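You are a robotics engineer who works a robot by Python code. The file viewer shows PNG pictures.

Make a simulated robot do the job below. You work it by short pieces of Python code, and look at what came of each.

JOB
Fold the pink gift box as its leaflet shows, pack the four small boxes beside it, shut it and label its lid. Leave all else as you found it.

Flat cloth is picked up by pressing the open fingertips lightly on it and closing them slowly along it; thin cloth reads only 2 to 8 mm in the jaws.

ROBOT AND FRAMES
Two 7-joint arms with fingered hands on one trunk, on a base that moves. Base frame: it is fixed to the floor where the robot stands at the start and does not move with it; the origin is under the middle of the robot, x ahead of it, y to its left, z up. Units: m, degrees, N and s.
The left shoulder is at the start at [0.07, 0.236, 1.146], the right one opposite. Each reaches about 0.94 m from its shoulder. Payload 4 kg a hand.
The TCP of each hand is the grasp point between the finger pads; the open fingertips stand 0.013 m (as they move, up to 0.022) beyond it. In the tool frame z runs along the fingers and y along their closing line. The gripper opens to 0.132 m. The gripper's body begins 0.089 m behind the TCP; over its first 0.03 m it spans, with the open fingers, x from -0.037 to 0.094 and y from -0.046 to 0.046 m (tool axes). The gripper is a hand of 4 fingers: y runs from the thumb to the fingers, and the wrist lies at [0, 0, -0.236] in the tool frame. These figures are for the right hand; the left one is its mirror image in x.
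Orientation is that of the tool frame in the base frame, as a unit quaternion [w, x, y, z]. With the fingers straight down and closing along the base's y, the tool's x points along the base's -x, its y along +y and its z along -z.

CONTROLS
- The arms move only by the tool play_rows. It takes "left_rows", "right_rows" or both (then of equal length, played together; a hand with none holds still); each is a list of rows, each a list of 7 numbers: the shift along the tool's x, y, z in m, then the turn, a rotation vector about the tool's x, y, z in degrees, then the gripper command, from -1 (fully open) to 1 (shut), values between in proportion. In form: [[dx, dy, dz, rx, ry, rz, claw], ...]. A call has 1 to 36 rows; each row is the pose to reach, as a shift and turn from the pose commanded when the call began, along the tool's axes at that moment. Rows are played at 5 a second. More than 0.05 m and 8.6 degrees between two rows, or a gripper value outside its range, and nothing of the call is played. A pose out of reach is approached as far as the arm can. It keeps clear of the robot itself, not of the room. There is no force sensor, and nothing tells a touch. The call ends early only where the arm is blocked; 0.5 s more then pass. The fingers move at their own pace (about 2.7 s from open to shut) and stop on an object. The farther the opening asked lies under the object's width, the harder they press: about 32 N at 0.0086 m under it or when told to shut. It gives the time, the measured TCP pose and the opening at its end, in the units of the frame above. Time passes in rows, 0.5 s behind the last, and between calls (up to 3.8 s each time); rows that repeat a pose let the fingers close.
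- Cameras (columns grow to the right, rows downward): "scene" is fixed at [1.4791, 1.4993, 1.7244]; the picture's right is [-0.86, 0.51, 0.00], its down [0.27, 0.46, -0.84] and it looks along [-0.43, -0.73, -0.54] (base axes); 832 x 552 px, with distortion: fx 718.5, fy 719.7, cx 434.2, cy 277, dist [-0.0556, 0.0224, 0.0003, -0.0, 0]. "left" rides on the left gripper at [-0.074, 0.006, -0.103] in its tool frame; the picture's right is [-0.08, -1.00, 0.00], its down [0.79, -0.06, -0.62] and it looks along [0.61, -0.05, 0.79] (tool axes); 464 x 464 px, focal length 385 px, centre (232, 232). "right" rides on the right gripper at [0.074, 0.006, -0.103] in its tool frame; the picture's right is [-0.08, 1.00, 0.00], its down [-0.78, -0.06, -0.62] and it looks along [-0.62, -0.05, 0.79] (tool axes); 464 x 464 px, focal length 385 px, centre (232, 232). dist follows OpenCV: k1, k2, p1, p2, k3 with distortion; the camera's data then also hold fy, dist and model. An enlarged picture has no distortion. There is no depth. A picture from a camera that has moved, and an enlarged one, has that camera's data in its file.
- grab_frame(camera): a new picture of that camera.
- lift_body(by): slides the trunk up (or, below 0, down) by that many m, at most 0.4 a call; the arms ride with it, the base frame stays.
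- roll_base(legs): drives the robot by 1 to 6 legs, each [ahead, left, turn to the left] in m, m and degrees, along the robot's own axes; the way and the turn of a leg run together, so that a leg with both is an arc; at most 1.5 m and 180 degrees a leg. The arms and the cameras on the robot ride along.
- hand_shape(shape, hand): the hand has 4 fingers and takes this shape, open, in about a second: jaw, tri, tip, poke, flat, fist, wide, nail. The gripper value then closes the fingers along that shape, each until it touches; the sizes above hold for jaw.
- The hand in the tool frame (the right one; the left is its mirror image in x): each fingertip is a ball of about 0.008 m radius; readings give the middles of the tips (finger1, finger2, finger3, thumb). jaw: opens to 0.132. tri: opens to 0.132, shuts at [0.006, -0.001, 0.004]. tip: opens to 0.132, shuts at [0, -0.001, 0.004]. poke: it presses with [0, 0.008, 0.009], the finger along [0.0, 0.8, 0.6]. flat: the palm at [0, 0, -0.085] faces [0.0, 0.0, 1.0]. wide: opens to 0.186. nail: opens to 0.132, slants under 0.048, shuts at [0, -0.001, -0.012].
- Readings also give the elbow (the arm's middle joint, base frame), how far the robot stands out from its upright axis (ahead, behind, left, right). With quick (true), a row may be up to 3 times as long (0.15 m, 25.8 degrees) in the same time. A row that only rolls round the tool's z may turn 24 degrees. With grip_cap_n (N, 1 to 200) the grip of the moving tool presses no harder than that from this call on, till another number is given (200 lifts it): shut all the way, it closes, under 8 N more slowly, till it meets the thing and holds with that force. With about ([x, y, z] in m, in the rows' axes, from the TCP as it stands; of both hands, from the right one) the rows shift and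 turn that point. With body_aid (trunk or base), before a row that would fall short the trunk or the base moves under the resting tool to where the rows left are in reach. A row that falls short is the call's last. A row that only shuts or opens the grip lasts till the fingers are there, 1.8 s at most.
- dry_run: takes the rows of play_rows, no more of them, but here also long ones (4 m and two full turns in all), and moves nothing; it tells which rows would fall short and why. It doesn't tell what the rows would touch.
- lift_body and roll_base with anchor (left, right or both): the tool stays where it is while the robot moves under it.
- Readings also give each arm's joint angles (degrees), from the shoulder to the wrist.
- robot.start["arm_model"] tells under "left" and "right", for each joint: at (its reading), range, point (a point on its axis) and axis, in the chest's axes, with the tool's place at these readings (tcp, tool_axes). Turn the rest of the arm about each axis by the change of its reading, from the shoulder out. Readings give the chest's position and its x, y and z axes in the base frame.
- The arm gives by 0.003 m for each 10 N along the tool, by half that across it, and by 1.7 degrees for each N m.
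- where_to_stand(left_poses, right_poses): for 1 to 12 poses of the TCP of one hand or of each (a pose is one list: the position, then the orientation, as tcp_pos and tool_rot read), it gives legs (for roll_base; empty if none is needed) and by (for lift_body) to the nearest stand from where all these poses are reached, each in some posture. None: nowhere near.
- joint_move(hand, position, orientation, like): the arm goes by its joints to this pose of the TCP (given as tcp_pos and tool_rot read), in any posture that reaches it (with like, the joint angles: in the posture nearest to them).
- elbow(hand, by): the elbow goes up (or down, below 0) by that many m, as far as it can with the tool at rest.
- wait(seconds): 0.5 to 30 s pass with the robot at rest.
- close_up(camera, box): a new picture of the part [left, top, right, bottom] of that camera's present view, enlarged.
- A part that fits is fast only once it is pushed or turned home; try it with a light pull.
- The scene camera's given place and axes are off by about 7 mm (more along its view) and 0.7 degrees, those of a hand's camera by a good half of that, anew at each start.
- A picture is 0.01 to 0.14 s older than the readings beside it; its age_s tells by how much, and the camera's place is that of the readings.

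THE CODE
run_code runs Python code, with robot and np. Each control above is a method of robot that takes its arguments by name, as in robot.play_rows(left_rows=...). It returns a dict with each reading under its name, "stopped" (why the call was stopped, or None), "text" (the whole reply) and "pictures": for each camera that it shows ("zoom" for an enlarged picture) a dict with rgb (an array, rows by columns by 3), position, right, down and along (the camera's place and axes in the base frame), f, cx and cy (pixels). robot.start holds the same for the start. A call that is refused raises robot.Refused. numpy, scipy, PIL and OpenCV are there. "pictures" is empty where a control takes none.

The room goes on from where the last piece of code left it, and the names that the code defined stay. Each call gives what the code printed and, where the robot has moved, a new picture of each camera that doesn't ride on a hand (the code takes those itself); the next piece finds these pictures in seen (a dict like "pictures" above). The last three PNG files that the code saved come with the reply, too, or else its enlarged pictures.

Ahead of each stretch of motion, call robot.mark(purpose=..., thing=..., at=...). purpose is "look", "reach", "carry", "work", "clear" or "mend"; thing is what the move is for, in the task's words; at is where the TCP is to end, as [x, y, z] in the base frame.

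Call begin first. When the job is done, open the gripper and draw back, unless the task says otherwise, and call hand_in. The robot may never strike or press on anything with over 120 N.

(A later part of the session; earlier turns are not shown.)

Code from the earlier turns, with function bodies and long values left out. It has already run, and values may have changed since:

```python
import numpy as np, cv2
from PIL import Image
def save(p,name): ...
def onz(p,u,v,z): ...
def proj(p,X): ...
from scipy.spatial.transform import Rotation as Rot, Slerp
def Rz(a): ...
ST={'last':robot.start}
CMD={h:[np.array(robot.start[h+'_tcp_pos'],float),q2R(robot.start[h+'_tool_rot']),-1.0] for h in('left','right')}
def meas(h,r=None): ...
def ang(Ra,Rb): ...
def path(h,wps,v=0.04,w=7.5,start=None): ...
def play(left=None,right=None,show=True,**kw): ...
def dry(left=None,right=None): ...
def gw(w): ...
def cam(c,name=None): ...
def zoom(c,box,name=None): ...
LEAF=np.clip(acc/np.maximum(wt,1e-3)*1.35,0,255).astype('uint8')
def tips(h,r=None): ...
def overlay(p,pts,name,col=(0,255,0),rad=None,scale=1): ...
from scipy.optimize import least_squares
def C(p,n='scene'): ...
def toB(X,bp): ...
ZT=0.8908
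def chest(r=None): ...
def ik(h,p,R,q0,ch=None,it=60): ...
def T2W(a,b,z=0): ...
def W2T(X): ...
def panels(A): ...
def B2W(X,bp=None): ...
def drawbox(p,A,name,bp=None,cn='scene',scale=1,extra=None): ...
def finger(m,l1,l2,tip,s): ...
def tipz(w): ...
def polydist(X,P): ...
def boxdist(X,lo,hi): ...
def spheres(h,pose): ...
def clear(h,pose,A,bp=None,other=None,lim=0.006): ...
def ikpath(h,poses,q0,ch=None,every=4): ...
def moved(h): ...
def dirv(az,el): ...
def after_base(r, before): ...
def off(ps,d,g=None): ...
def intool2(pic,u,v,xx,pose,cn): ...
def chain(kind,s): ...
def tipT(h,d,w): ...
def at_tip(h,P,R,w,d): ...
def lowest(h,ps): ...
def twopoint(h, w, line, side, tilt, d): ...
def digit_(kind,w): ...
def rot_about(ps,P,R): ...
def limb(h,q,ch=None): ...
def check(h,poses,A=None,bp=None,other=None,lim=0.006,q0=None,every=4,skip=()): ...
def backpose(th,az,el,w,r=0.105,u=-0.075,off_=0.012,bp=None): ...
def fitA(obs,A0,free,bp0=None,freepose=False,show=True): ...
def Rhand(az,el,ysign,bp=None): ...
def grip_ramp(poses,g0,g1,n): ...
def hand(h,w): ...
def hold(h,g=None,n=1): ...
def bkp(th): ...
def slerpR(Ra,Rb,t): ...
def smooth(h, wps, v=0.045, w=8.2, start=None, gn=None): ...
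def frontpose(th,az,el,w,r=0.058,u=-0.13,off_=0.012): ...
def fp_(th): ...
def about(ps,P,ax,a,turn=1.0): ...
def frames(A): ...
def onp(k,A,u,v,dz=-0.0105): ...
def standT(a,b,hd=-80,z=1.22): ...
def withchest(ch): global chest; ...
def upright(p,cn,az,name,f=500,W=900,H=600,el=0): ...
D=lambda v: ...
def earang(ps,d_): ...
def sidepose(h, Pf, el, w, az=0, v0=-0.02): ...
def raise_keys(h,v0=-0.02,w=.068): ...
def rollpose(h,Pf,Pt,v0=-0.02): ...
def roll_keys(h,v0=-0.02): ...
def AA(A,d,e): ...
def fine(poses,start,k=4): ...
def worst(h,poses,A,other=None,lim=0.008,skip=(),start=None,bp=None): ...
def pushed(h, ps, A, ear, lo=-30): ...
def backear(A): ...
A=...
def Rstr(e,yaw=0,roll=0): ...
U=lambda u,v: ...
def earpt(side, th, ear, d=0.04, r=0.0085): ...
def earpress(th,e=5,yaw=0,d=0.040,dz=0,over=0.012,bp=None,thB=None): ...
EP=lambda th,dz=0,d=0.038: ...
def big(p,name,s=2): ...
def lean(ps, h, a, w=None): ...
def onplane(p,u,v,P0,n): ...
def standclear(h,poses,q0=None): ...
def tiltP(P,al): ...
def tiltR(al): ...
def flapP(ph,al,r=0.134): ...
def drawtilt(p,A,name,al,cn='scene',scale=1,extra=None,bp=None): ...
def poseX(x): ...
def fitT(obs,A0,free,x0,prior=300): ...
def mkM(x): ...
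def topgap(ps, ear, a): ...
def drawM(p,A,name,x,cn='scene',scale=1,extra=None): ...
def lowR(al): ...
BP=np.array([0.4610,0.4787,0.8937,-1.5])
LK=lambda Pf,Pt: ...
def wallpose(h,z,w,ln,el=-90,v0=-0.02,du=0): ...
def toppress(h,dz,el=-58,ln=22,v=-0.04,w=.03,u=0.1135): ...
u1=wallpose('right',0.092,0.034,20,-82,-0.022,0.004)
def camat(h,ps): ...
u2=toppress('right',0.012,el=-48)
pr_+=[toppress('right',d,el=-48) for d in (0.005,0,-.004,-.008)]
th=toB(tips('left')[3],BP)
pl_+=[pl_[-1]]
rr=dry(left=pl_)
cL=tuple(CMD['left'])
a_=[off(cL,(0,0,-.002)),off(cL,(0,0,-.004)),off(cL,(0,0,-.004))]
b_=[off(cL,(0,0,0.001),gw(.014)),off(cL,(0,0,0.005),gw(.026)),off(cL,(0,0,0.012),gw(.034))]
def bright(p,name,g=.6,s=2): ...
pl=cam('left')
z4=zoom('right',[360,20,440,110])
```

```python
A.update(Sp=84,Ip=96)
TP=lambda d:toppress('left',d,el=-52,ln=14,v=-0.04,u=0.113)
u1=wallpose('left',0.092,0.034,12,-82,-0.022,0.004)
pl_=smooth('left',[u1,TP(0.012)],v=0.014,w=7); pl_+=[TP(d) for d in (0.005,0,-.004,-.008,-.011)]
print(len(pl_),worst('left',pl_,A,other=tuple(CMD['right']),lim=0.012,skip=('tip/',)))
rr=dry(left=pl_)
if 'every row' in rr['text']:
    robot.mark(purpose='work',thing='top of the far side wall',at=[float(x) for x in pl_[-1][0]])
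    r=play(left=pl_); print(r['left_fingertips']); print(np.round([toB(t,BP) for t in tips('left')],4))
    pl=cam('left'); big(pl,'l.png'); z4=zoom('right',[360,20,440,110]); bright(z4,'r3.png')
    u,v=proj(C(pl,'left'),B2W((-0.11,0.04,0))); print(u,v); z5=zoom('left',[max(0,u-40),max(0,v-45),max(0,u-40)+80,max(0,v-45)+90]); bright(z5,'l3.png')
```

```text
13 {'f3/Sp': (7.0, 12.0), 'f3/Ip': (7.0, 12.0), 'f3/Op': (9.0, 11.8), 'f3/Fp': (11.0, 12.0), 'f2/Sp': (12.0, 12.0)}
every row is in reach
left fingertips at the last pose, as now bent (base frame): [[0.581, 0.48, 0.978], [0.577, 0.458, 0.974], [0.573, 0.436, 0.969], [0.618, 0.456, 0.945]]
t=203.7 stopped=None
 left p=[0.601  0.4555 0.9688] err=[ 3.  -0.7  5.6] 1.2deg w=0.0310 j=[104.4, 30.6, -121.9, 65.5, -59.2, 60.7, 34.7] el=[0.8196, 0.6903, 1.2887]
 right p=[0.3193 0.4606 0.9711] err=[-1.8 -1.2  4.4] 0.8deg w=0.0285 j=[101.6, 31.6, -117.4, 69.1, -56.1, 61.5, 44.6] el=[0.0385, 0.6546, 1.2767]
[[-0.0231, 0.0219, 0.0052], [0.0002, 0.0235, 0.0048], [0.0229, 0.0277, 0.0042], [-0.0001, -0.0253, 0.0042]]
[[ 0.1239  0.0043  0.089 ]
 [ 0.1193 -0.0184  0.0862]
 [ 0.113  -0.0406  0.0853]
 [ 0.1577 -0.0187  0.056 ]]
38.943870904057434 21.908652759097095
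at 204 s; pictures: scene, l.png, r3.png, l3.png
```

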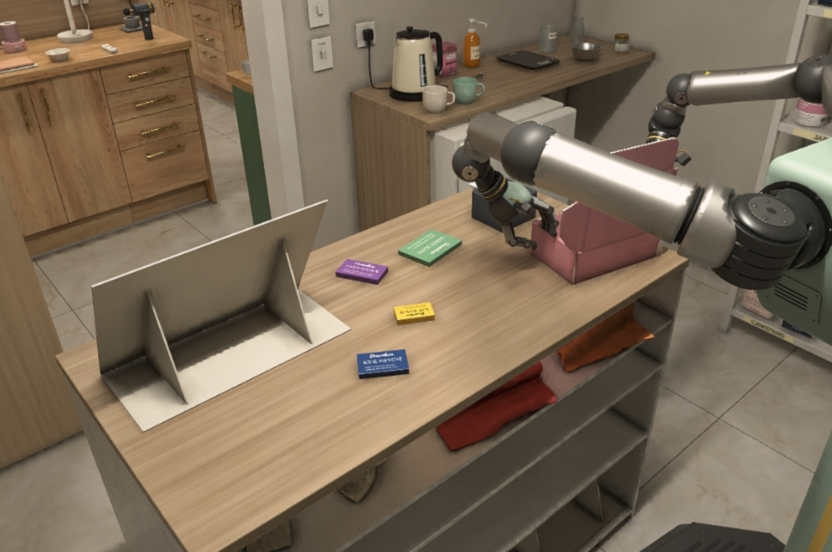

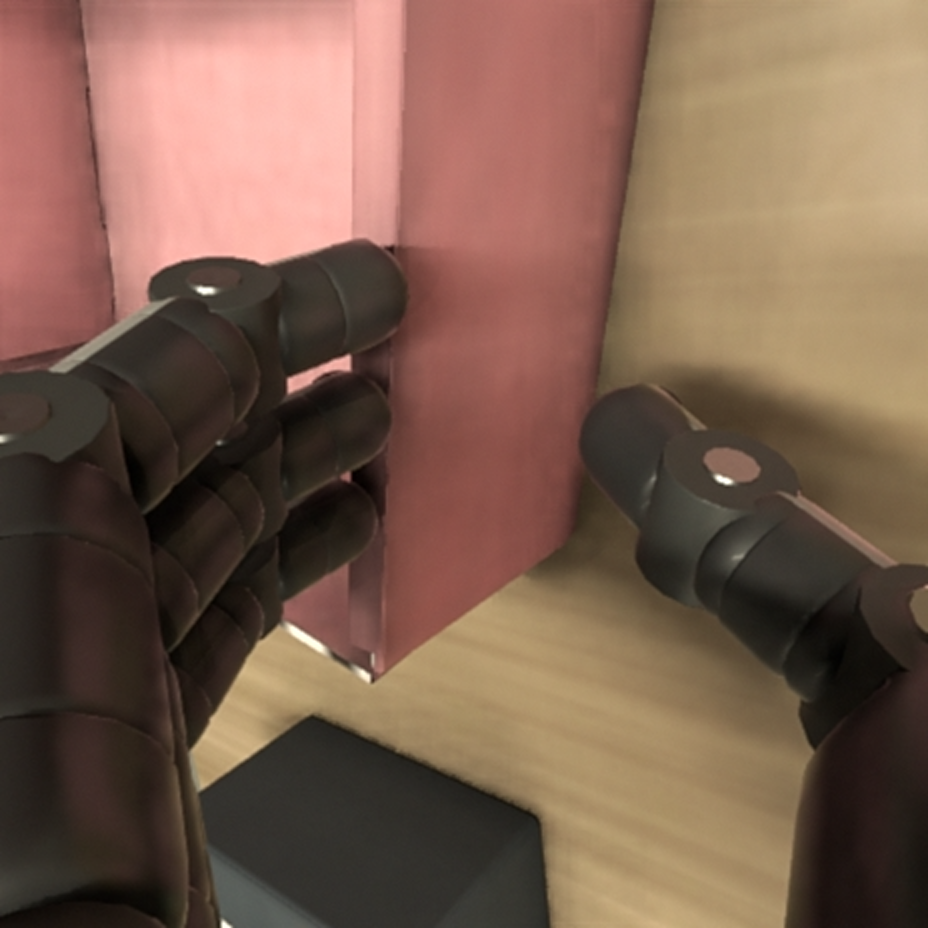

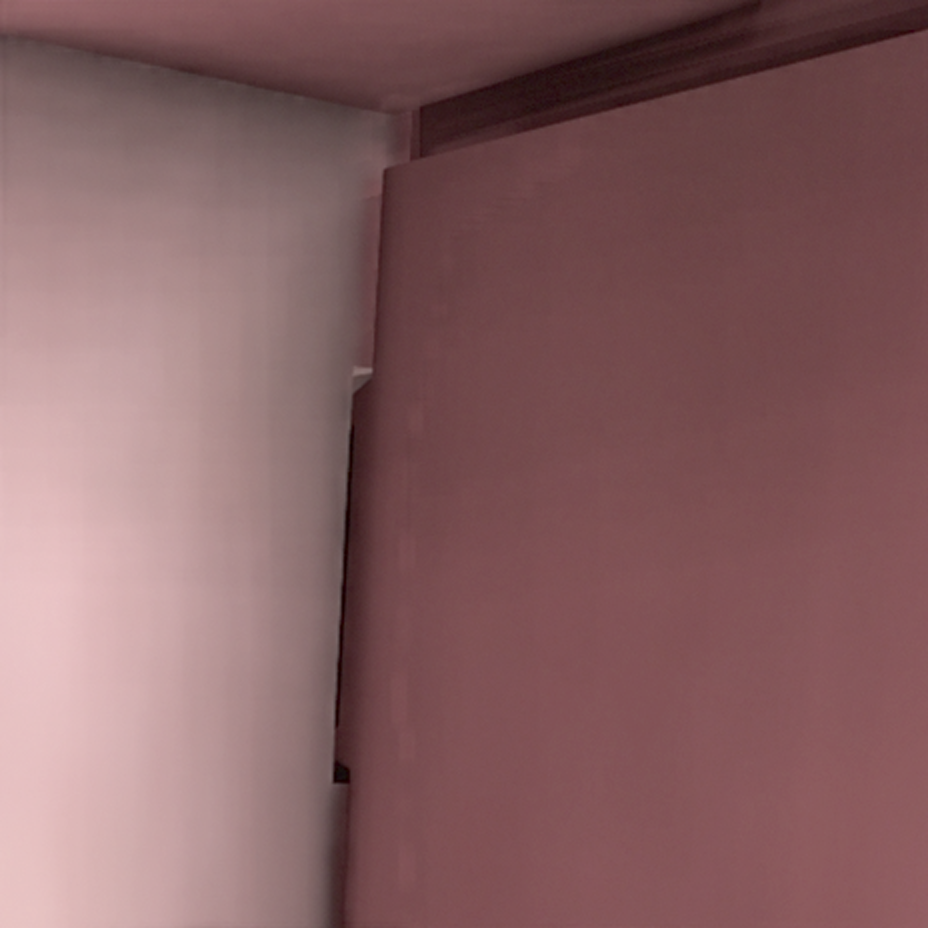

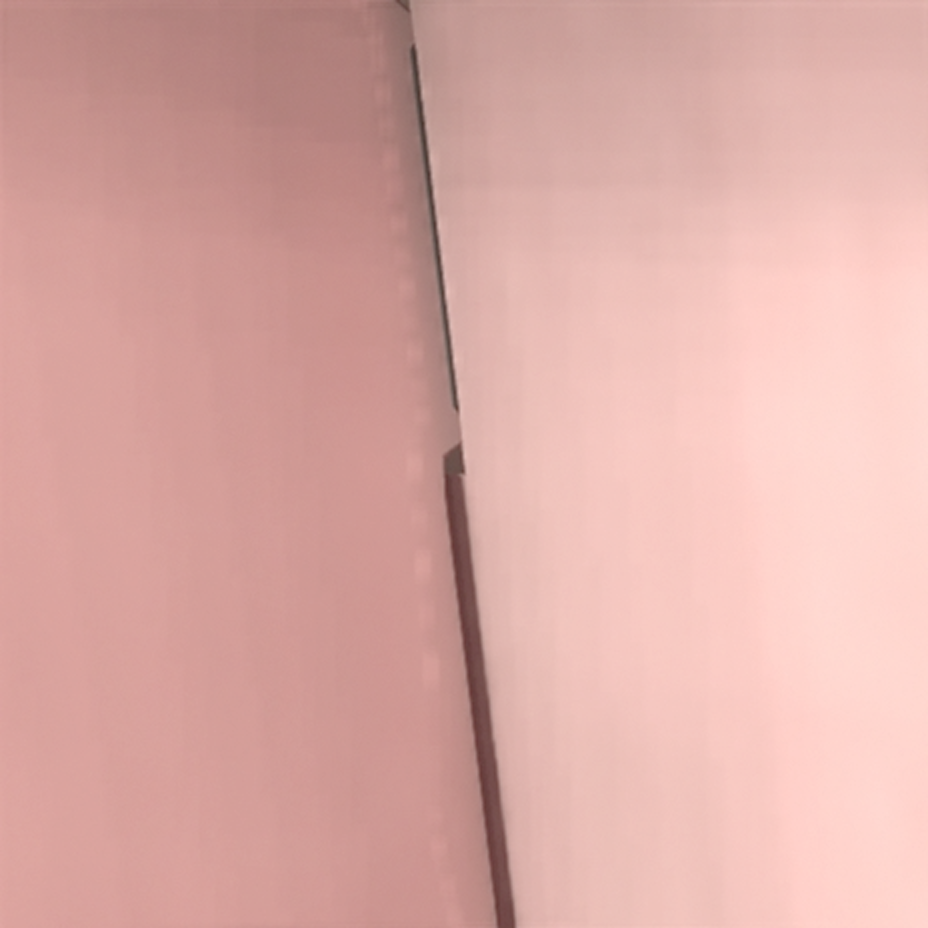

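```python
zg=zoom('scene',[385,220,475,280],'g.png'); zp=zoom('scene',[325,245,405,298],'p.png'); zy=zoom('scene',[345,295,455,385],'y.png')
print(zg['f'],zp['f'],zy['f'],np.asarray(zy['rgb']).shape)
```

```text
6595.4 7458.6 4388.5 (550, 832, 3)
at 204 s; pictures: g.png, p.png, y.png
```

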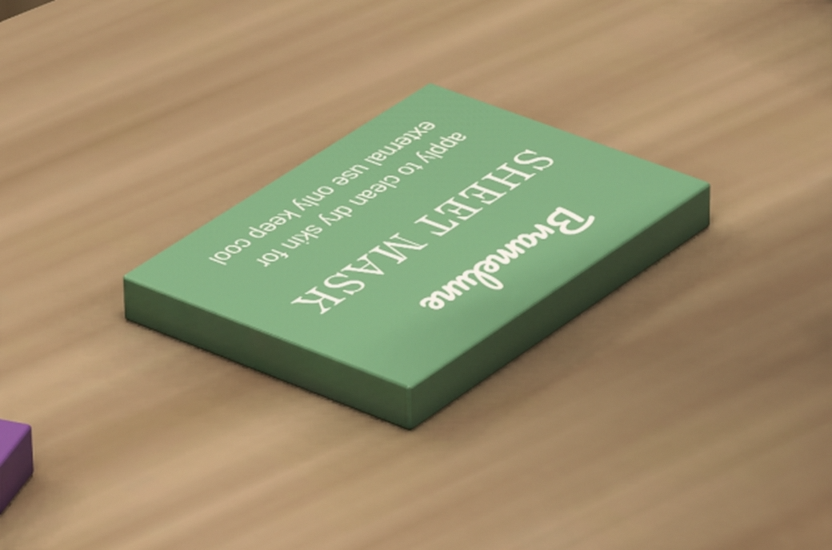

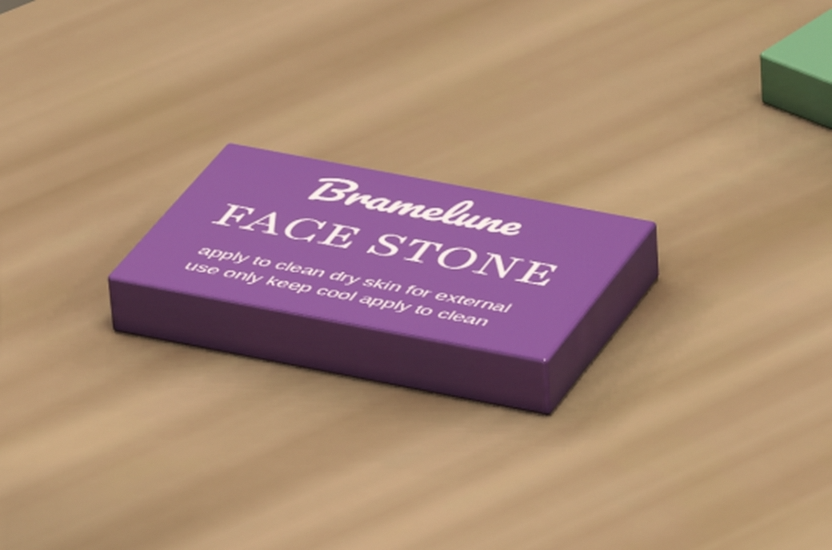

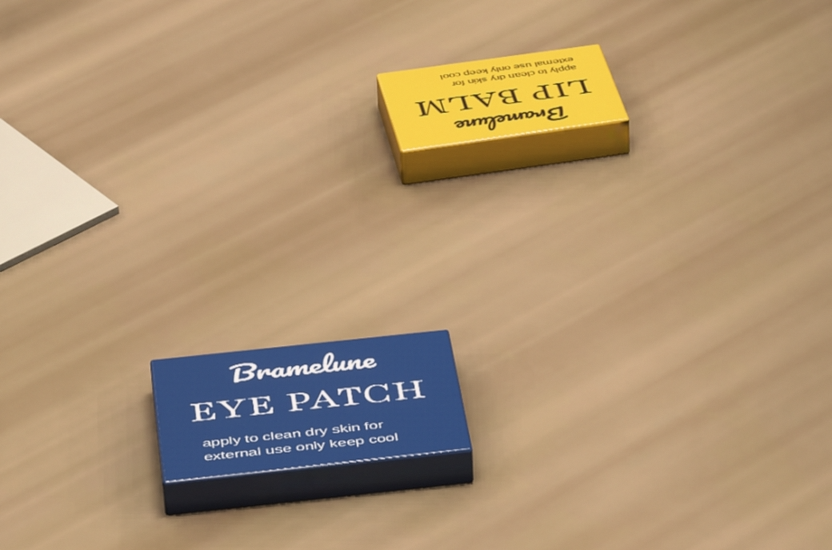

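```python
def cub(x,z0=ZT):
    c=np.array([x[0],x[1],z0]); R=Rz(x[2]); return [c+R@[sx*x[3]/2,sy*x[4]/2,h] for h in (x[5],0) for sx,sy in((1,1),(-1,1),(-1,-1),(1,-1))]
def fitcub(p,top,bot,z0=ZT,cn='scene'):
    p=C(p,cn); P=np.array([onz(p,u,v,z0+.015) for u,v in top]); c=P.mean(0); e1,e2=P[0]-P[1],P[1]-P[2]
    if np.linalg.norm(e1)<np.linalg.norm(e2): e1,e2=e2,e1
    x0=[c[0],c[1],np.degrees(np.arctan2(e1[1],e1[0])),np.linalg.norm(e1),np.linalg.norm(e2),.015]
    Q=np.array([proj(p,X) for X in cub(x0,z0)]); it=[int(np.linalg.norm(Q[:4]-t,axis=1).argmin()) for t in top]; ib=[4+int(np.linalg.norm(Q[4:]-t,axis=1).argmin()) for t in bot]
    s=least_squares(lambda x:np.concatenate([proj(p,cub(x,z0)[i])-t for i,t in zip(it+ib,top+bot)]),x0,x_scale=[.001,.001,1,.001,.001,.001]); x=s.x; x[2]=(x[2]+90)%180-90
    print(np.round(x,4),'T',np.round(W2T((x[0],x[1],ZT))[:2],3),'res px',np.round(abs(s.fun).max(),1)); return x
IT={}
IT['green']=fitcub(zg,[(431,84),(711,185),(410,388),(124,278)],[(710,226),(410,431),(126,321)])
IT['purple']=fitcub(zp,[(231,143),(657,222),(545,361),(108,278)],[(659,274),(549,415),(114,331)])
IT['yellow']=fitcub(zy,[(376,73),(599,44),(629,121),(399,152)],[(629,154),(403,185),(379,104)])
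IT['blue']=fitcub(zy,[(150,360),(448,330),(472,448),(163,482)],[(473,483),(167,516)])
print('box centre T',np.round(W2T(BP[:3]),3))
save(LEAF,'leaf.png') if isinstance(LEAF,dict) else Image.fromarray(np.asarray(LEAF).astype('uint8')).save('leaf.png')
```

```text
[ 0.7602  0.2656 22.0146  0.1243  0.0888  0.0121] T [ 0.418 -0.413] res px 1.1
[  0.9408   0.2791 -50.494    0.0988   0.058    0.013 ] T [ 0.599 -0.431] res px 1.1
[  0.9214   0.4749 -18.2939   0.0745   0.0455   0.0128] T [ 0.614 -0.235] res px 1.5
[  1.047    0.5827 -21.6173   0.0894   0.0564   0.0129] T [ 0.756 -0.151] res px 0.7
box centre T [ 0.161 -0.151  0.003]
at 204 s; pictures: leaf.png
```

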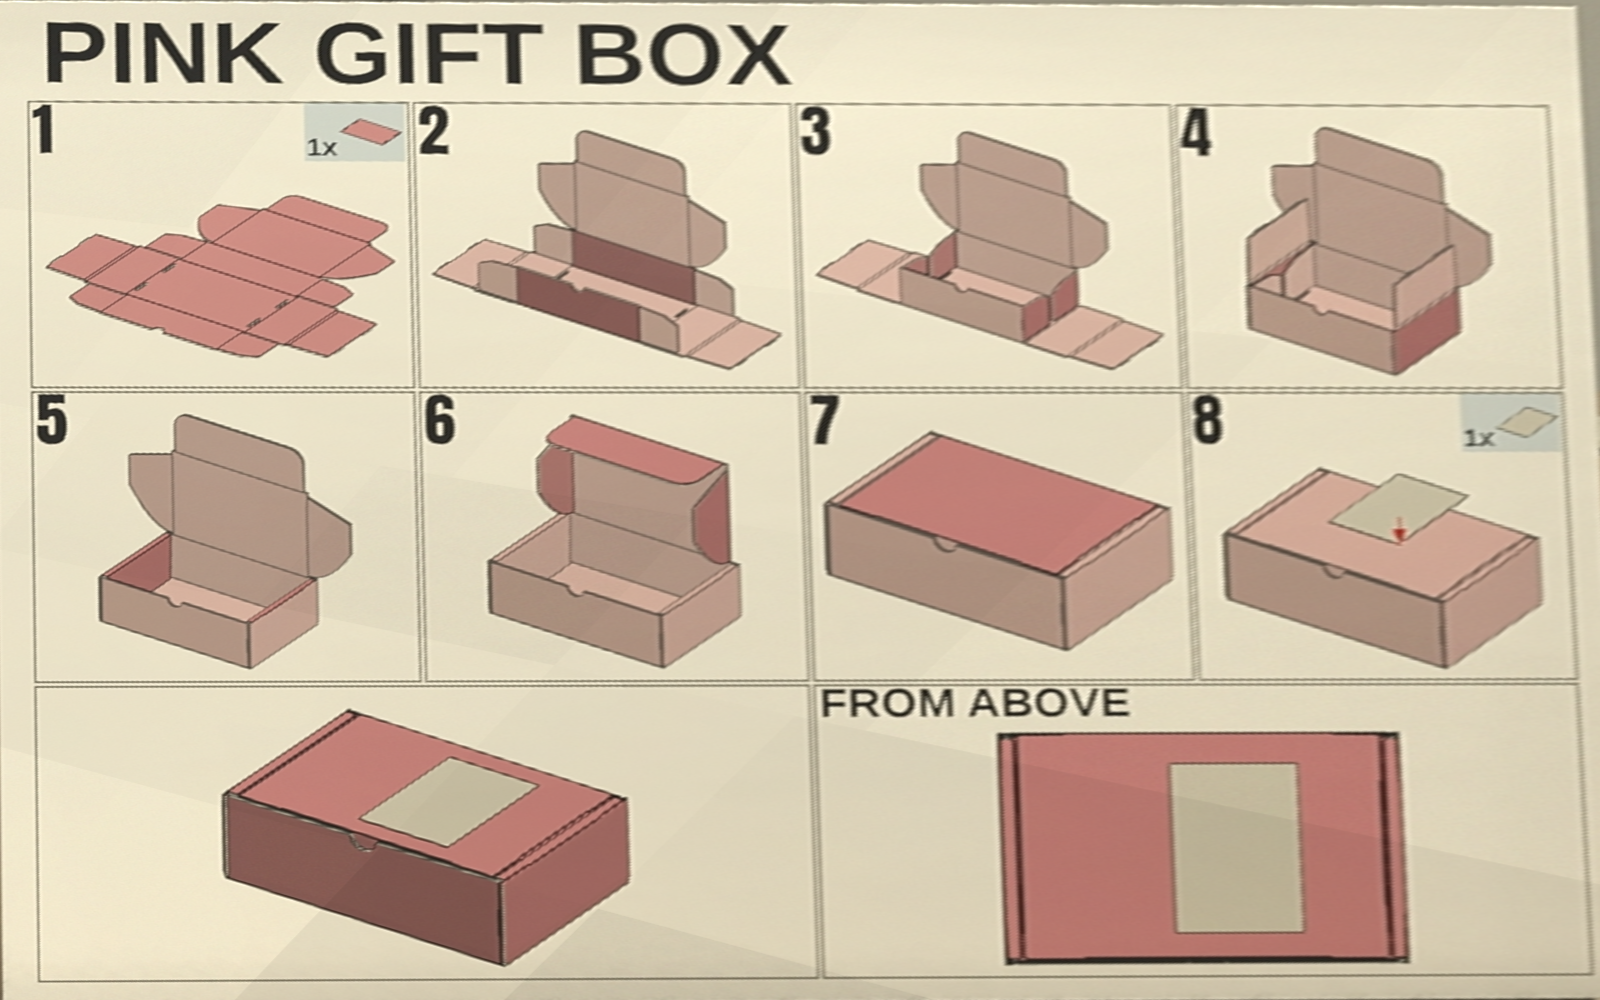

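```python
A.update(Op=90,Om=90,Fp=90,Bp=90,Fm=90,Bm=90,Sp=84,Ip=96,Sm=84,Im=96,F=85,B=85.5,L=0,Wp=0,T=0)
def Rdown(xaz): x=dirv(xaz,0); z=np.array([0,0,-1.]); return np.column_stack([x,np.cross(z,x),z])
ORDER=['green','purple','blue','yellow']
def pickpose(n,flip,dz=0,extra=0.02):
    x=IT[n]; return (np.array([x[0],x[1],ZT+0.0145+dz]),Rdown(x[2]+180*flip),gw(x[4]+extra))
def placepose(n,dz=0,v=0.004):
    h=sum(IT[k][5] for k in ORDER[:ORDER.index(n)]); return (B2W((0,v,h+0.0145+dz)),Rdown(90+BP[3]),gw(IT[n][4]))
def limbclear(h,q,Ai,ch=None):
    X,r=limb(h,q,ch); return min((polydist(X,B2W(P))-r).min() for P in panels(Ai).values())
print(np.round(W2T(chest()[0]),3),ST['last']['robot x, y, heading'])
for a,b,hd,z in ((0.215,0.415,-87.3,1.226),(0.26,0.32,-80,1.226),(0.32,0.32,-80,1.226),(0.40,0.32,-80,1.226),(0.32,0.33,-80,1.15),(0.40,0.34,-80,1.15),(0.46,0.36,-80,1.226)):
    ch=standT(a,b,hd,z); s='%s: '%((a,b,hd,z),)
    for n in ORDER:
        fl=0 if n=='green' else 1
        ps_=pickpose(n,fl); q,e,pts=ik('left',ps_[0],ps_[1],[90,30,-100,60,-70,50,-60],ch); s+='%s e%.3f j4 %d j7 %d | '%(n[0],e,q[3],q[6])
    ps_=placepose('green'); q,e,pts=ik('left',ps_[0],ps_[1],[105,20,-120,75,-65,35,-120],ch)
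    print(s,'place e%.3f'%e,np.round(q).astype(int),'limb %.3f'%limbclear('left',q,A,ch))
```

```text
[0.214 0.414 0.335] [0.4162, 1.046, -87.3]
(0.215, 0.415, -87.3, 1.226): g e0.169 j4 73 j7 -167 | p e0.085 j4 14 j7 -123 | b e0.000 j4 70 j7 -111 | y e0.000 j4 66 j7 -92 |  place e0.000 [ 106    6 -118   81  -67   20 -109] limb 0.022
(0.26, 0.32, -80, 1.226): g e0.157 j4 87 j7 -156 | p e0.030 j4 30 j7 -120 | b e0.000 j4 94 j7 -100 | y e0.000 j4 90 j7 -78 |  place e0.000 [ 106   -6 -111   87  -68   17  -98] limb 0.030
(0.32, 0.32, -80, 1.226): g e0.101 j4 76 j7 -168 | p e0.025 j4 15 j7 -125 | b e0.000 j4 102 j7 -89 | y e0.000 j4 93 j7 -70 |  place e0.000 [ 105  -17 -112   74  -68   21  -99] limb 0.024
(0.4, 0.32, -80, 1.226): g e0.077 j4 60 j7 -169 | p e0.024 j4 19 j7 -115 | b e0.000 j4 109 j7 -75 | y e0.000 j4 93 j7 -60 |  place e0.040 [ 101  -19 -106   70  -67   16 -100] limb 0.011
(0.32, 0.33, -80, 1.15): g e0.128 j4 82 j7 -160 | p e0.032 j4 27 j7 -121 | b e0.000 j4 102 j7 -88 | y e0.000 j4 90 j7 -72 |  place e0.000 [ 114  -16 -109   73  -72   29 -102] limb 0.008
(0.4, 0.34, -80, 1.15): g e0.086 j4 59 j7 -169 | p e0.043 j4 35 j7 -105 | b e0.000 j4 106 j7 -75 | y e0.000 j4 89 j7 -63 |  place e0.036 [ 110  -20 -105   66  -71   25 -102] limb -0.004
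(0.46, 0.36, -80, 1.226): g e0.118 j4 61 j7 -161 | p e0.059 j4 31 j7 -95 | b e0.000 j4 103 j7 -69 | y e0.000 j4 81 j7 -60 |  place e0.079 [  83  -20  -82   56  -82  -11 -118] limb -0.008
at 204 s; pictures: none, as the robot has not moved
```

```python
def ikm(h,ps,ch=None,starts=None):
    best=None
    for q0 in starts or ([90,30,-100,60,-70,50,-60],[100,20,-120,70,-60,40,0],[70,40,-80,50,-40,70,-60],[110,10,-140,50,-30,80,-100],[60,30,-60,60,-75,20,-30]):
        q,e,pts=ik(h,ps[0],ps[1],q0,ch,it=120)
        if best is None or e<best[1]-1e-4: best=(q,e)
        if e<1e-3: break
    return best
for a,b,hd,z in ((0.215,0.335,-95,1.226),(0.27,0.335,-95,1.226),(0.32,0.335,-95,1.226),(0.27,0.35,-102,1.226),(0.33,0.35,-102,1.226),(0.27,0.32,-87.3,1.226),(0.32,0.32,-87.3,1.226)):
    ch=standT(a,b,hd,z); s='%s: '%((a,b,hd),)
    for n in ORDER:
        q,e=ikm('left',pickpose(n,1),ch); s+='%s e%.3f j4 %d j7 %d | '%(n[0],e,q[3],q[6])
    ps_=placepose('green'); q,e,pts=ik('left',ps_[0],ps_[1],[105,20,-120,75,-65,35,-120],ch)
    print(s,'place e%.3f'%e,np.round(q).astype(int),'limb %.3f'%limbclear('left',q,A,ch))
def p7(ps): q=Rot.from_matrix(ps[1]).as_quat(); return [*map(float,ps[0]),float(q[3]),*map(float,q[:3])]
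print(robot.where_to_stand(left_poses=[p7(pickpose(n,1)) for n in ORDER]+[p7(placepose('green')),p7(placepose('yellow',0.06))])['text'])
```

```text
(0.215, 0.335, -95): g e0.000 j4 41 j7 -49 | p e0.009 j4 15 j7 -140 | b e0.000 j4 91 j7 -111 | y e0.000 j4 94 j7 -86 |  place e0.000 [ 107   20 -114  106  -69   11  -92] limb 0.039
(0.27, 0.335, -95): g e0.000 j4 39 j7 -45 | p e0.000 j4 26 j7 -130 | b e0.000 j4 101 j7 -100 | y e0.000 j4 98 j7 -78 |  place e0.000 [ 106   12 -112   98  -69   13  -91] limb 0.036
(0.32, 0.335, -95): g e0.000 j4 33 j7 -44 | p e0.000 j4 36 j7 -120 | b e0.000 j4 108 j7 -91 | y e0.000 j4 102 j7 -69 |  place e0.000 [ 105    4 -112   89  -69   16  -91] limb 0.032
(0.27, 0.35, -102): g e0.000 j4 45 j7 -44 | p e0.000 j4 29 j7 -133 | b e0.000 j4 100 j7 -103 | y e0.000 j4 99 j7 -80 |  place e0.000 [ 107   21 -114  102  -69   12  -90] limb 0.038
(0.33, 0.35, -102): g e0.000 j4 40 j7 -41 | p e0.000 j4 41 j7 -121 | b e0.000 j4 109 j7 -92 | y e0.000 j4 104 j7 -70 |  place e0.000 [ 105   12 -113   92  -69   15  -90] limb 0.034
(0.27, 0.32, -87.3): g e0.000 j4 25 j7 -49 | p e0.006 j4 22 j7 -129 | b e0.007 j4 99 j7 -99 | y e0.000 j4 96 j7 -76 |  place e0.000 [ 106    2 -111   93  -68   15  -93] limb 0.033
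(0.32, 0.32, -87.3): g e0.000 j4 20 j7 -42 | p e0.002 j4 23 j7 -125 | b e0.000 j4 107 j7 -89 | y e0.000 j4 99 j7 -69 |  place e0.000 [ 105   -7 -111   83  -69   18  -94] limb 0.029
legs: [[0.075, 0.15, 0.0], [0.0, 0.0, -30.0]]
by: 0.0
at 204 s; pictures: scene
```

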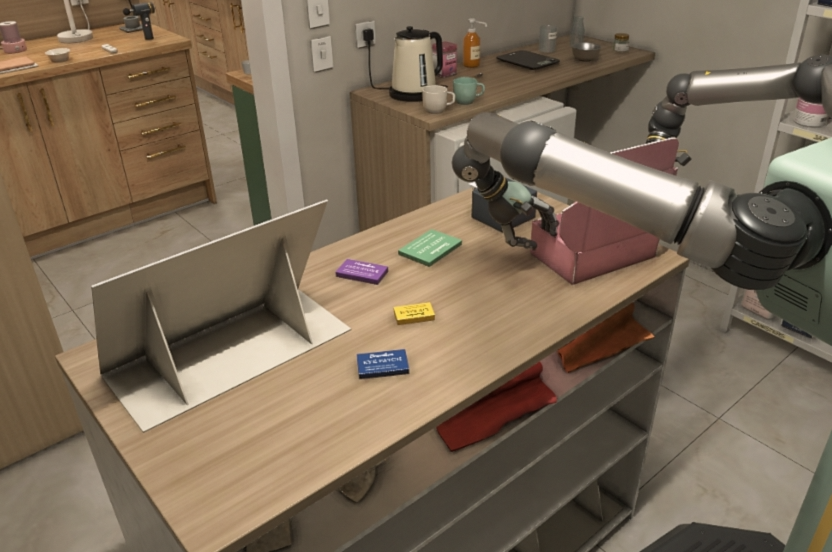

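```python
def legto(a,b,hd):
    x,y,h=ST['last']['robot x, y, heading']; p=T2W(a,b); d=Rz(-h)@np.array([p[0]-x,p[1]-y,0]); dh=hd-h
    # the leg is an arc: its chord is turned by half the turn
    k=1 if abs(dh)<1e-6 else np.radians(dh/2)/np.sin(np.radians(dh/2)); e=Rz(-dh/2)@d*k
    return [float(e[0]),float(e[1]),float(dh)]
def before_move(ps,a,b,hd):
    x,y,h=ST['last']['robot x, y, heading']; p=T2W(a,b); R=Rz(h-hd)
    return (np.array([x,y,0])+R@(ps[0]-[p[0],p[1],0]),R@ps[1],ps[2])
SP=(0.33,0.355,-100); ch=standT(*SP,1.226)
print([(n,round(ikm('left',pickpose(n,1),ch)[1],4),int(ikm('left',pickpose(n,1),ch)[0][3])) for n in ORDER])
hov=before_move(pickpose('green',1,0.085),*SP); cL=tuple(CMD['left']); cR=tuple(CMD['right'])
pl_=smooth('left',[off(cL,D((0.012,0,0.03))),(cL[0]+D((0.07,-0.04,0.05)),slerpR(cL[1],hov[1],.4),gw(.07)),hov],v=0.035,w=8)
pr_=smooth('right',[off(cR,D((-0.008,0,0.022))),off(cR,D((-0.03,0,0.035)))],v=0.012)
print(len(pl_),worst('left',pl_,A,lim=0.015,skip=('tip/','f3/')),worst('right',pr_,A,lim=0.015,skip=('tip/','f3/')),standclear('left',pl_),legto(*SP))
rr=dry(left=pl_,right=pr_)
if 'every row' in rr['text']:
    robot.mark(purpose='reach',thing='green small box',at=[float(x) for x in pickpose('green',1)[0]])
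    r=play(left=pl_,right=pr_)
    zs=zoom('scene',[500,130,720,300]); drawbox(zs,A,'s.png')
```

```text
[('green', np.float64(0.0001), 30), ('purple', np.float64(0.0001), 34), ('blue', np.float64(0.0), 107), ('yellow', np.float64(0.0001), 101)]
9 {} {} (np.float64(0.187), np.float64(0.077)) [0.03150908755018685, 0.1260563393294193, -12.700000000000003]
left hand would fall short: row 5, 6, 7 (row 5: joint 3 at its end (1 is at the shoulder); short by 0.014 m and 4.0 degrees; another posture of the arm reaches the last pose; with body_aid the robot looks for a place from which the rows are in reach)
left fingertips at the last pose, as now bent (base frame): [[0.802, 0.403, 0.985], [0.781, 0.391, 0.985], [0.761, 0.381, 0.985], [0.809, 0.351, 0.986]]
right fingertips at the last pose, as now bent (base frame): [[0.307, 0.485, 1.019], [0.312, 0.463, 1.014], [0.317, 0.442, 1.007], [0.276, 0.464, 0.982]]
at 204 s; pictures: scene
```

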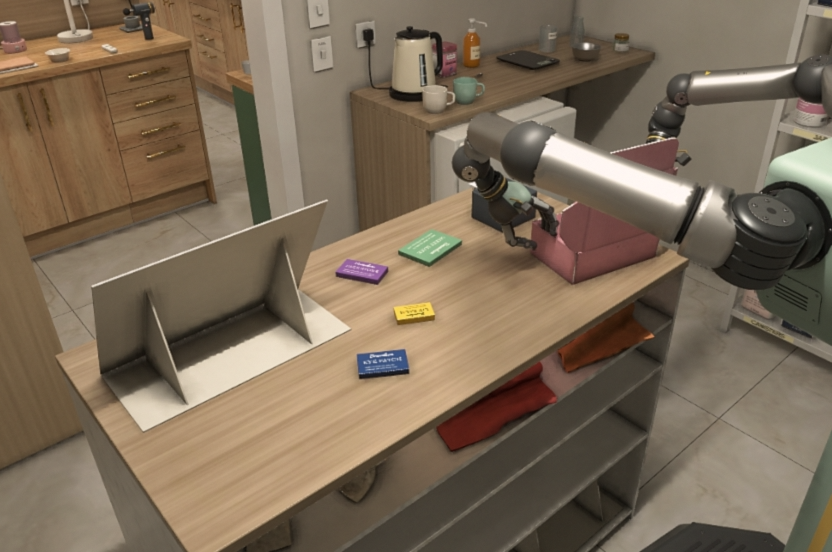

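```python
hov=before_move(pickpose('green',1,0.065),*SP); print(np.round(hov[0],3),np.round(cL[0],3))
w1=off(cL,D((0.015,0,0.02))); w2=(cL[0]+D((0.09,-0.01,0.022)),slerpR(cL[1],hov[1],.35),gw(.065))
pl_=smooth('left',[w1,w2,hov],v=0.035,w=8)
print(len(pl_),worst('left',pl_,A,lim=0.015,skip=('tip/','f3/')),standclear('left',pl_))
rr=dry(left=pl_,right=pr_)
if 'every row' in rr['text']:
    robot.mark(purpose='reach',thing='green small box',at=[float(x) for x in pickpose('green',1)[0]])
    r=play(left=pl_,right=pr_)
    zs=zoom('scene',[500,130,720,300]); drawbox(zs,A,'s.png')
```

```text
[0.794 0.372 0.97 ] [0.598 0.456 0.963]
9 {} (np.float64(0.19), np.float64(0.064))
every row is in reach
left fingertips at the last pose, as now bent (base frame): [[0.801, 0.403, 0.965], [0.781, 0.391, 0.965], [0.761, 0.381, 0.965], [0.809, 0.351, 0.966]]
right fingertips at the last pose, as now bent (base frame): [[0.307, 0.485, 1.019], [0.312, 0.463, 1.014], [0.317, 0.442, 1.007], [0.276, 0.464, 0.982]]
t=206.7 stopped=None
 left p=[0.7949 0.3712 0.9727] err=[ 0.7 -0.4  2.4] 0.2deg w=0.1066 j=[112.4, 21.0, -143.0, 51.1, -66.2, 43.2, -28.1] el=[0.7775, 0.6777, 1.3292]
 right p=[0.2911 0.4632 1.0032] err=[0.  0.6 1.5] 0.3deg w=0.0284 j=[106.8, 33.8, -120.3, 70.5, -59.7, 65.0, 42.3] el=[0.0255, 0.6602, 1.3005]
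at 207 s; pictures: scene, s.png
```

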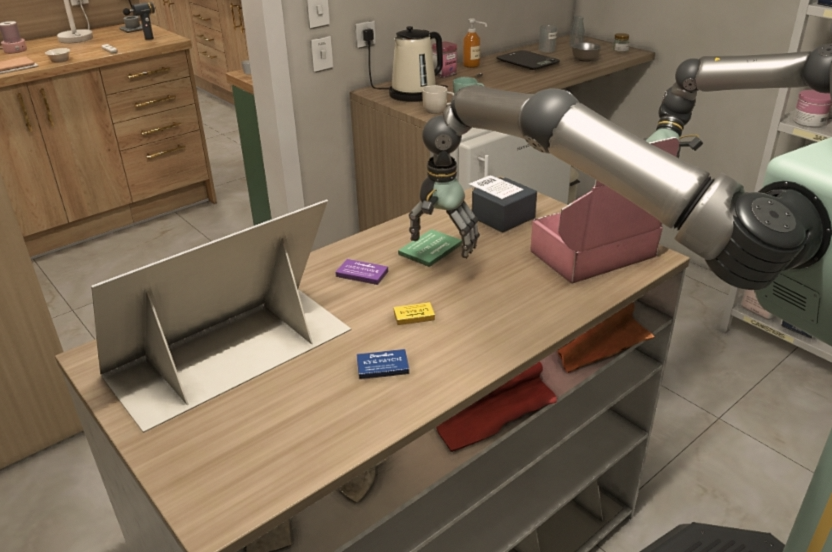

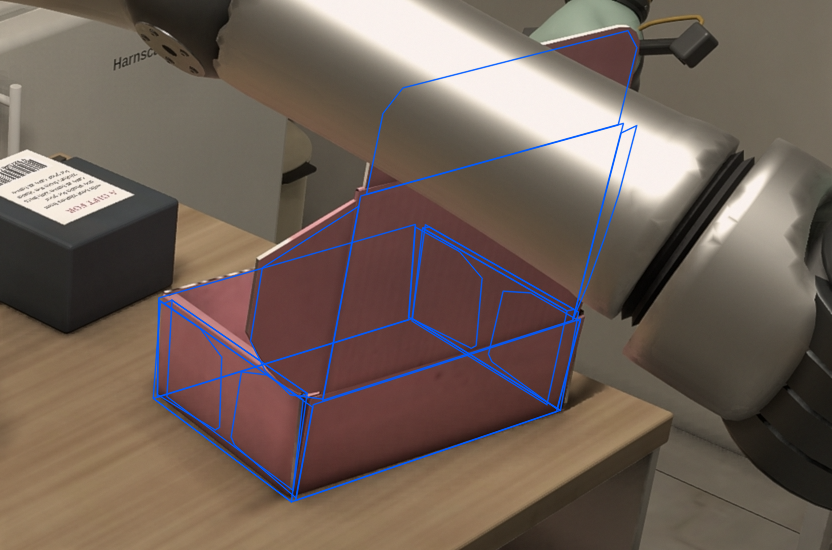

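```python
robot.mark(purpose='reach',thing='green small box',at=[float(x) for x in pickpose('green',1)[0]])
bf=chest(); r=robot.roll_base(legs=[legto(*SP)],anchor='right'); after_base(r,bf)
print(np.round(W2T(chest()[0]),3), np.round(CMD['left'][0]-pickpose('green',1)[0],4), ang(CMD['left'][1],pickpose('green',1)[1]))
pl=cam('left'); overlay(C(pl,'left'),cub(IT['green'])+list(tips('left')),'l.png',scale=2)
zs=zoom('scene',[370,170,520,290]); overlay(C(zs,'scene'),cub(IT['green'])+list(tips('left')),'s.png')
```

```text
[0.5381, 1.0036, -99.9] None
t=210.2 stopped=None
 left p=[0.7611 0.2649 0.9723] err=[0. 0. 0.] 0.0deg w=0.1068 j=[112.3, 21.0, -143.1, 51.0, -66.2, 43.3, -28.1] el=[0.8057, 0.5689, 1.3269]
 right p=[0.2898 0.4627 1.0023] err=[0. 0. 0.] 0.0deg w=0.0284 j=[110.3, 20.3, -138.1, 60.4, -55.1, 82.2, 30.6] el=[0.1333, 0.6799, 1.3192]
[0.324 0.351 0.334] [ 0.0009 -0.0007  0.067 ] 0.4403271600999814
at 210 s; pictures: scene, l.png, s.png
```

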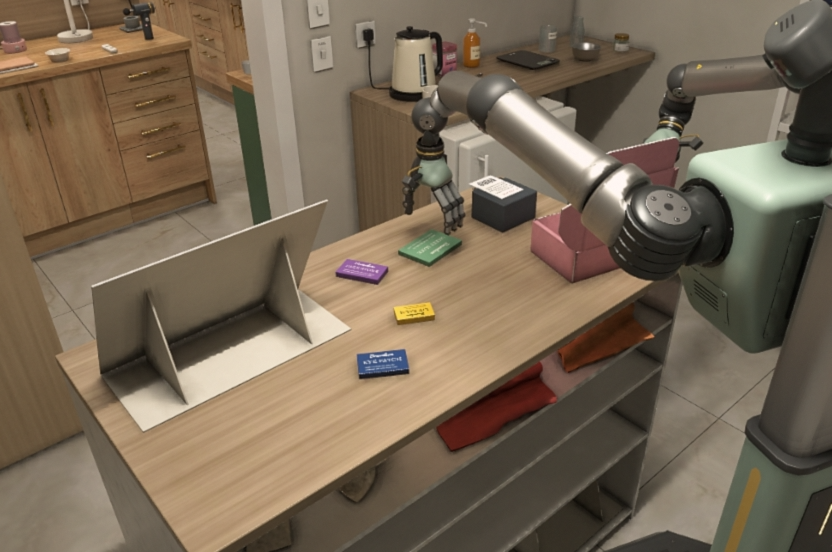

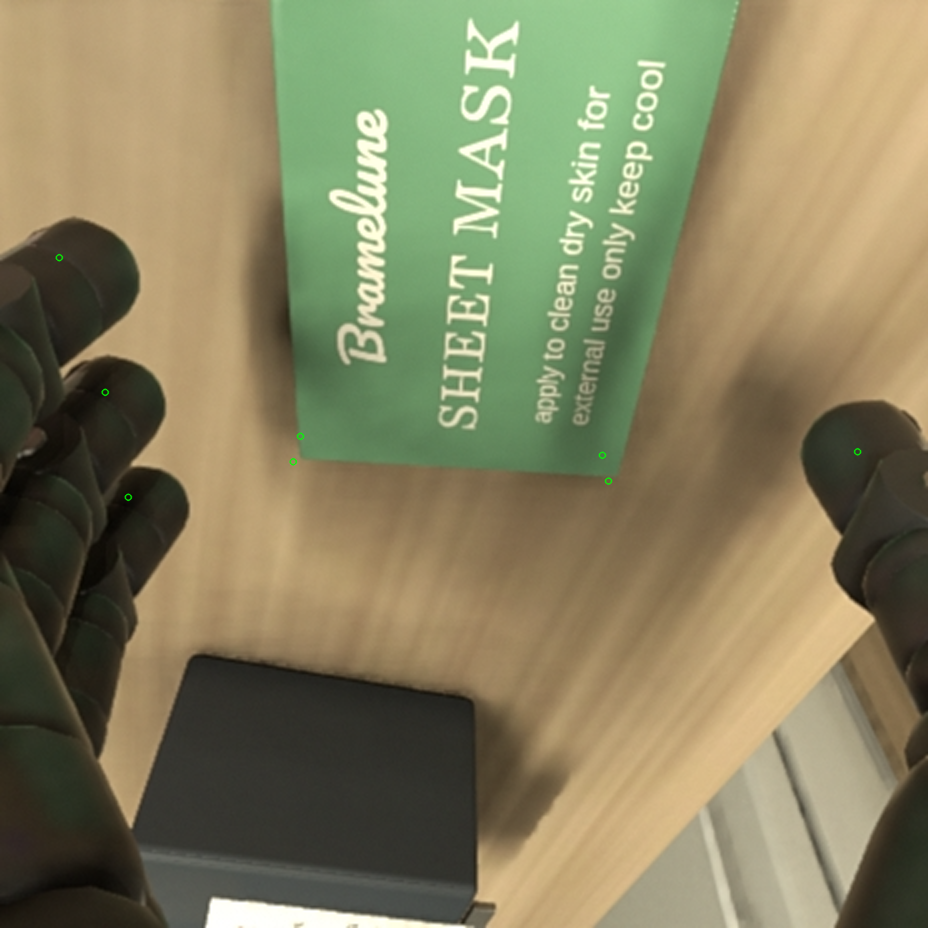

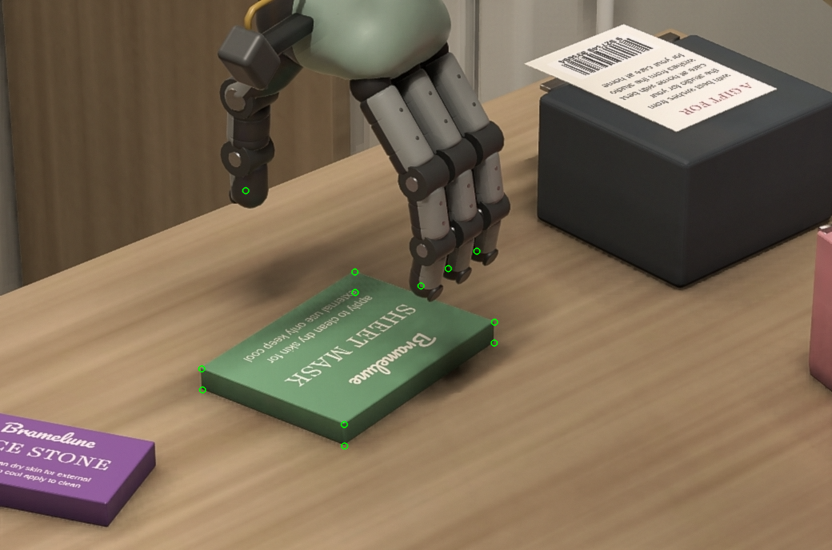

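```python
def pickpose(n,flip=1,dz=0,extra=0.02):
    x=IT[n]; return (np.array([x[0],x[1],ZT+0.0135+dz]),Rdown(x[2]+180*flip),gw(x[4]+extra))
pk=pickpose('green')
pl_=path('left',[off(pk,(0,0,.012))],v=0.03)+[off(pk,(0,0,.003)),pk]; gcl=gw(IT['green'][4]-0.006); pl_+=[off(pk,(0,0,0),gcl)]
rr=dry(left=pl_)
if 'every row' in rr['text']:
    robot.mark(purpose='reach',thing='green small box',at=[float(x) for x in pk[0]])
    r=play(left=pl_); print(np.round(tips('left')-[0,0,ZT],4))
    pl=cam('left'); big(pl,'l.png'); zs=zoom('scene',[385,200,485,280],'s.png')
```

```text
every row is in reach
left fingertips at the last pose, as now bent (base frame): [[0.758, 0.332, 0.899], [0.736, 0.323, 0.898], [0.715, 0.314, 0.898], [0.783, 0.207, 0.901]]
t=212.8 stopped=None
 left p=[0.7614 0.2659 0.9045] err=[1.2 0.3 0.2] 0.3deg w=0.0818 j=[102.3, 23.0, -132.1, 46.4, -69.1, 33.3, -32.8] el=[0.8128, 0.5568, 1.2756]
 right p=[0.2898 0.4631 1.0024] err=[0.  0.4 0.1] 0.0deg w=0.0284 j=[110.3, 20.3, -138.2, 60.4, -55.1, 82.3, 30.6] el=[0.1333, 0.6799, 1.3192]
[[0.7646 0.3195 0.0083]
 [0.7437 0.3106 0.0084]
 [0.7219 0.3025 0.0098]
 [0.7806 0.2171 0.0103]]
at 213 s; pictures: scene, l.png, s.png
```

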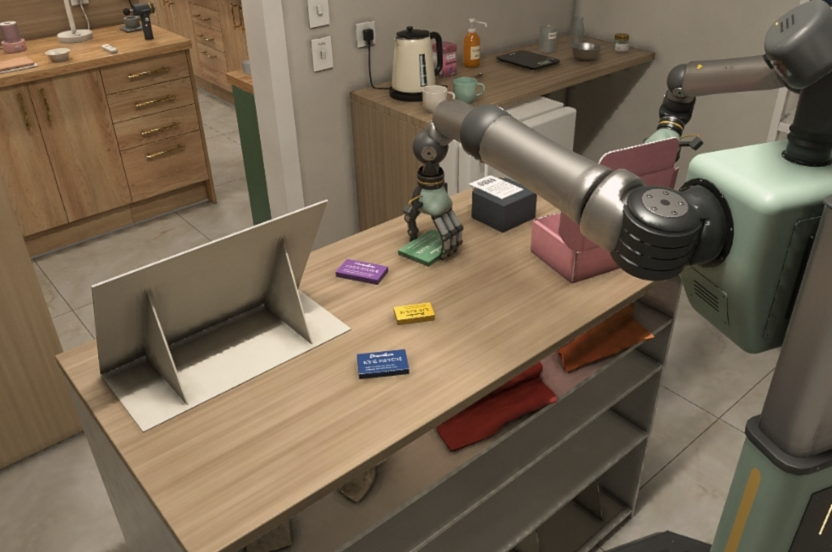

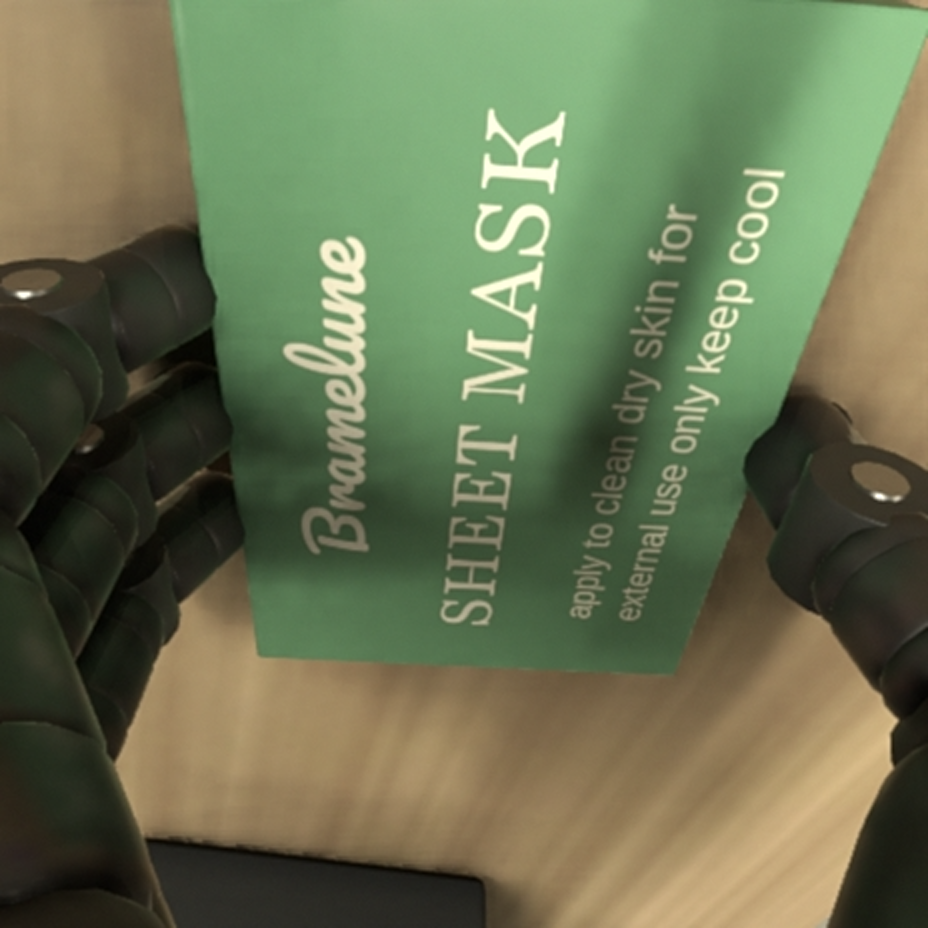

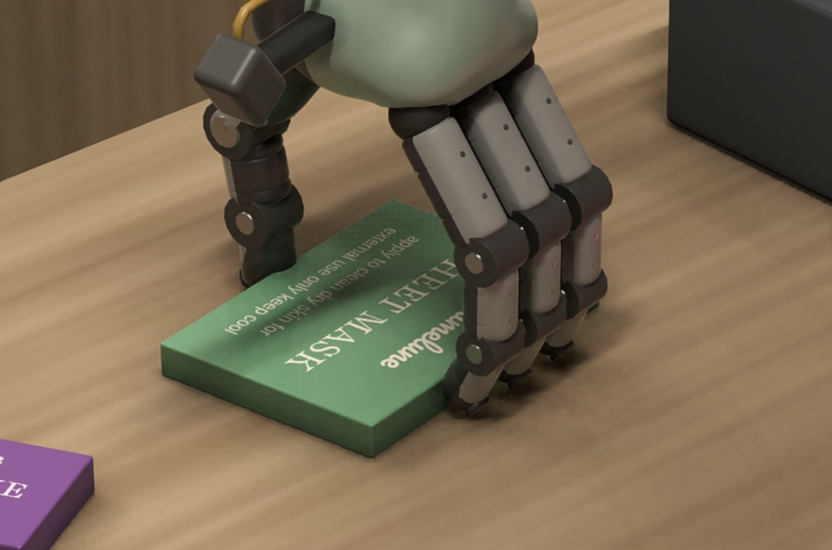

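```python
def itempts(n,ps):
    x=IT[n]; g=np.linspace(-1,1,7); L=[(sx*x[3]/2,sy*x[4]/2,z) for sx in g for sy in g for z in(0.0135,0.0135-x[5]) if abs(sx)==1 or abs(sy)==1]
    return ps[0]+np.array(L)@ps[1].T
def itemclear(n,poses,start):
    W={}
    for ps_ in fine(poses,start):
        X=itempts(n,ps_)
        for k,P in panels(A).items():
            d=polydist(X,B2W(P)).min()-0.0015
            if d<0.02 and k!='floor': W[k]=min(W.get(k,9),round(d,3))
    return W
def armclear(h,poses,Ai):
    q=np.array(ST['last'][h+'_joint angles'],float); m=9
    for ps_ in poses: q,e,_=ik(h,ps_[0],ps_[1],q); m=min(m,limbclear(h,q,Ai))
    return round(m,3)
def placepose(n,dz=0,v=0.004,g=None):
    h=sum(IT[k][5] for k in ORDER[:ORDER.index(n)]); return (B2W((0,v,h+0.0135+dz)),Rdown(90+BP[3]),gw(IT[n][4]-0.011) if g is None else g)
def carry(n,mids):
    c=tuple(CMD['left']); g=gw(IT[n][4]-0.011); pp=placepose(n); st=(c[0],c[1],g)
    W=[(c[0]+[0,0,.022],c[1],g)]+[(B2W(p),slerpR(c[1],pp[1],f),g) for p,f in mids]+[(B2W((0.012,-0.006,0.112)),pp[1],g),(B2W((0,0.001,max(0.07,toB(pp[0],BP)[2]+0.03))),pp[1],g)]
    return [(c[0]+[0,0,.002],c[1],g)]+smooth('left',W,v=0.035,w=8,start=(c[0]+[0,0,.002],c[1],g))
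pl_=carry('green',[((0.27,-0.15,0.08),.25),((0.20,-0.07,0.115),.55),((0.10,-0.025,0.122),.85)])
print(len(pl_),itemclear('green',pl_,tuple(CMD['left'])),worst('left',pl_,A,other=tuple(CMD['right']),lim=0.02,skip=('table',)),armclear('left',pl_+[placepose('green')],A))
rr=dry(left=pl_+[placepose('green')])
```

```text
18 {'F': np.float64(0.019), 'B': np.float64(0.017)} {} 0.024
every row is in reach
left fingertips at the last pose, as now bent (base frame): [[0.509, 0.459, 0.902], [0.51, 0.482, 0.902], [0.511, 0.505, 0.902], [0.409, 0.485, 0.904]]
at 213 s; pictures: scene
```

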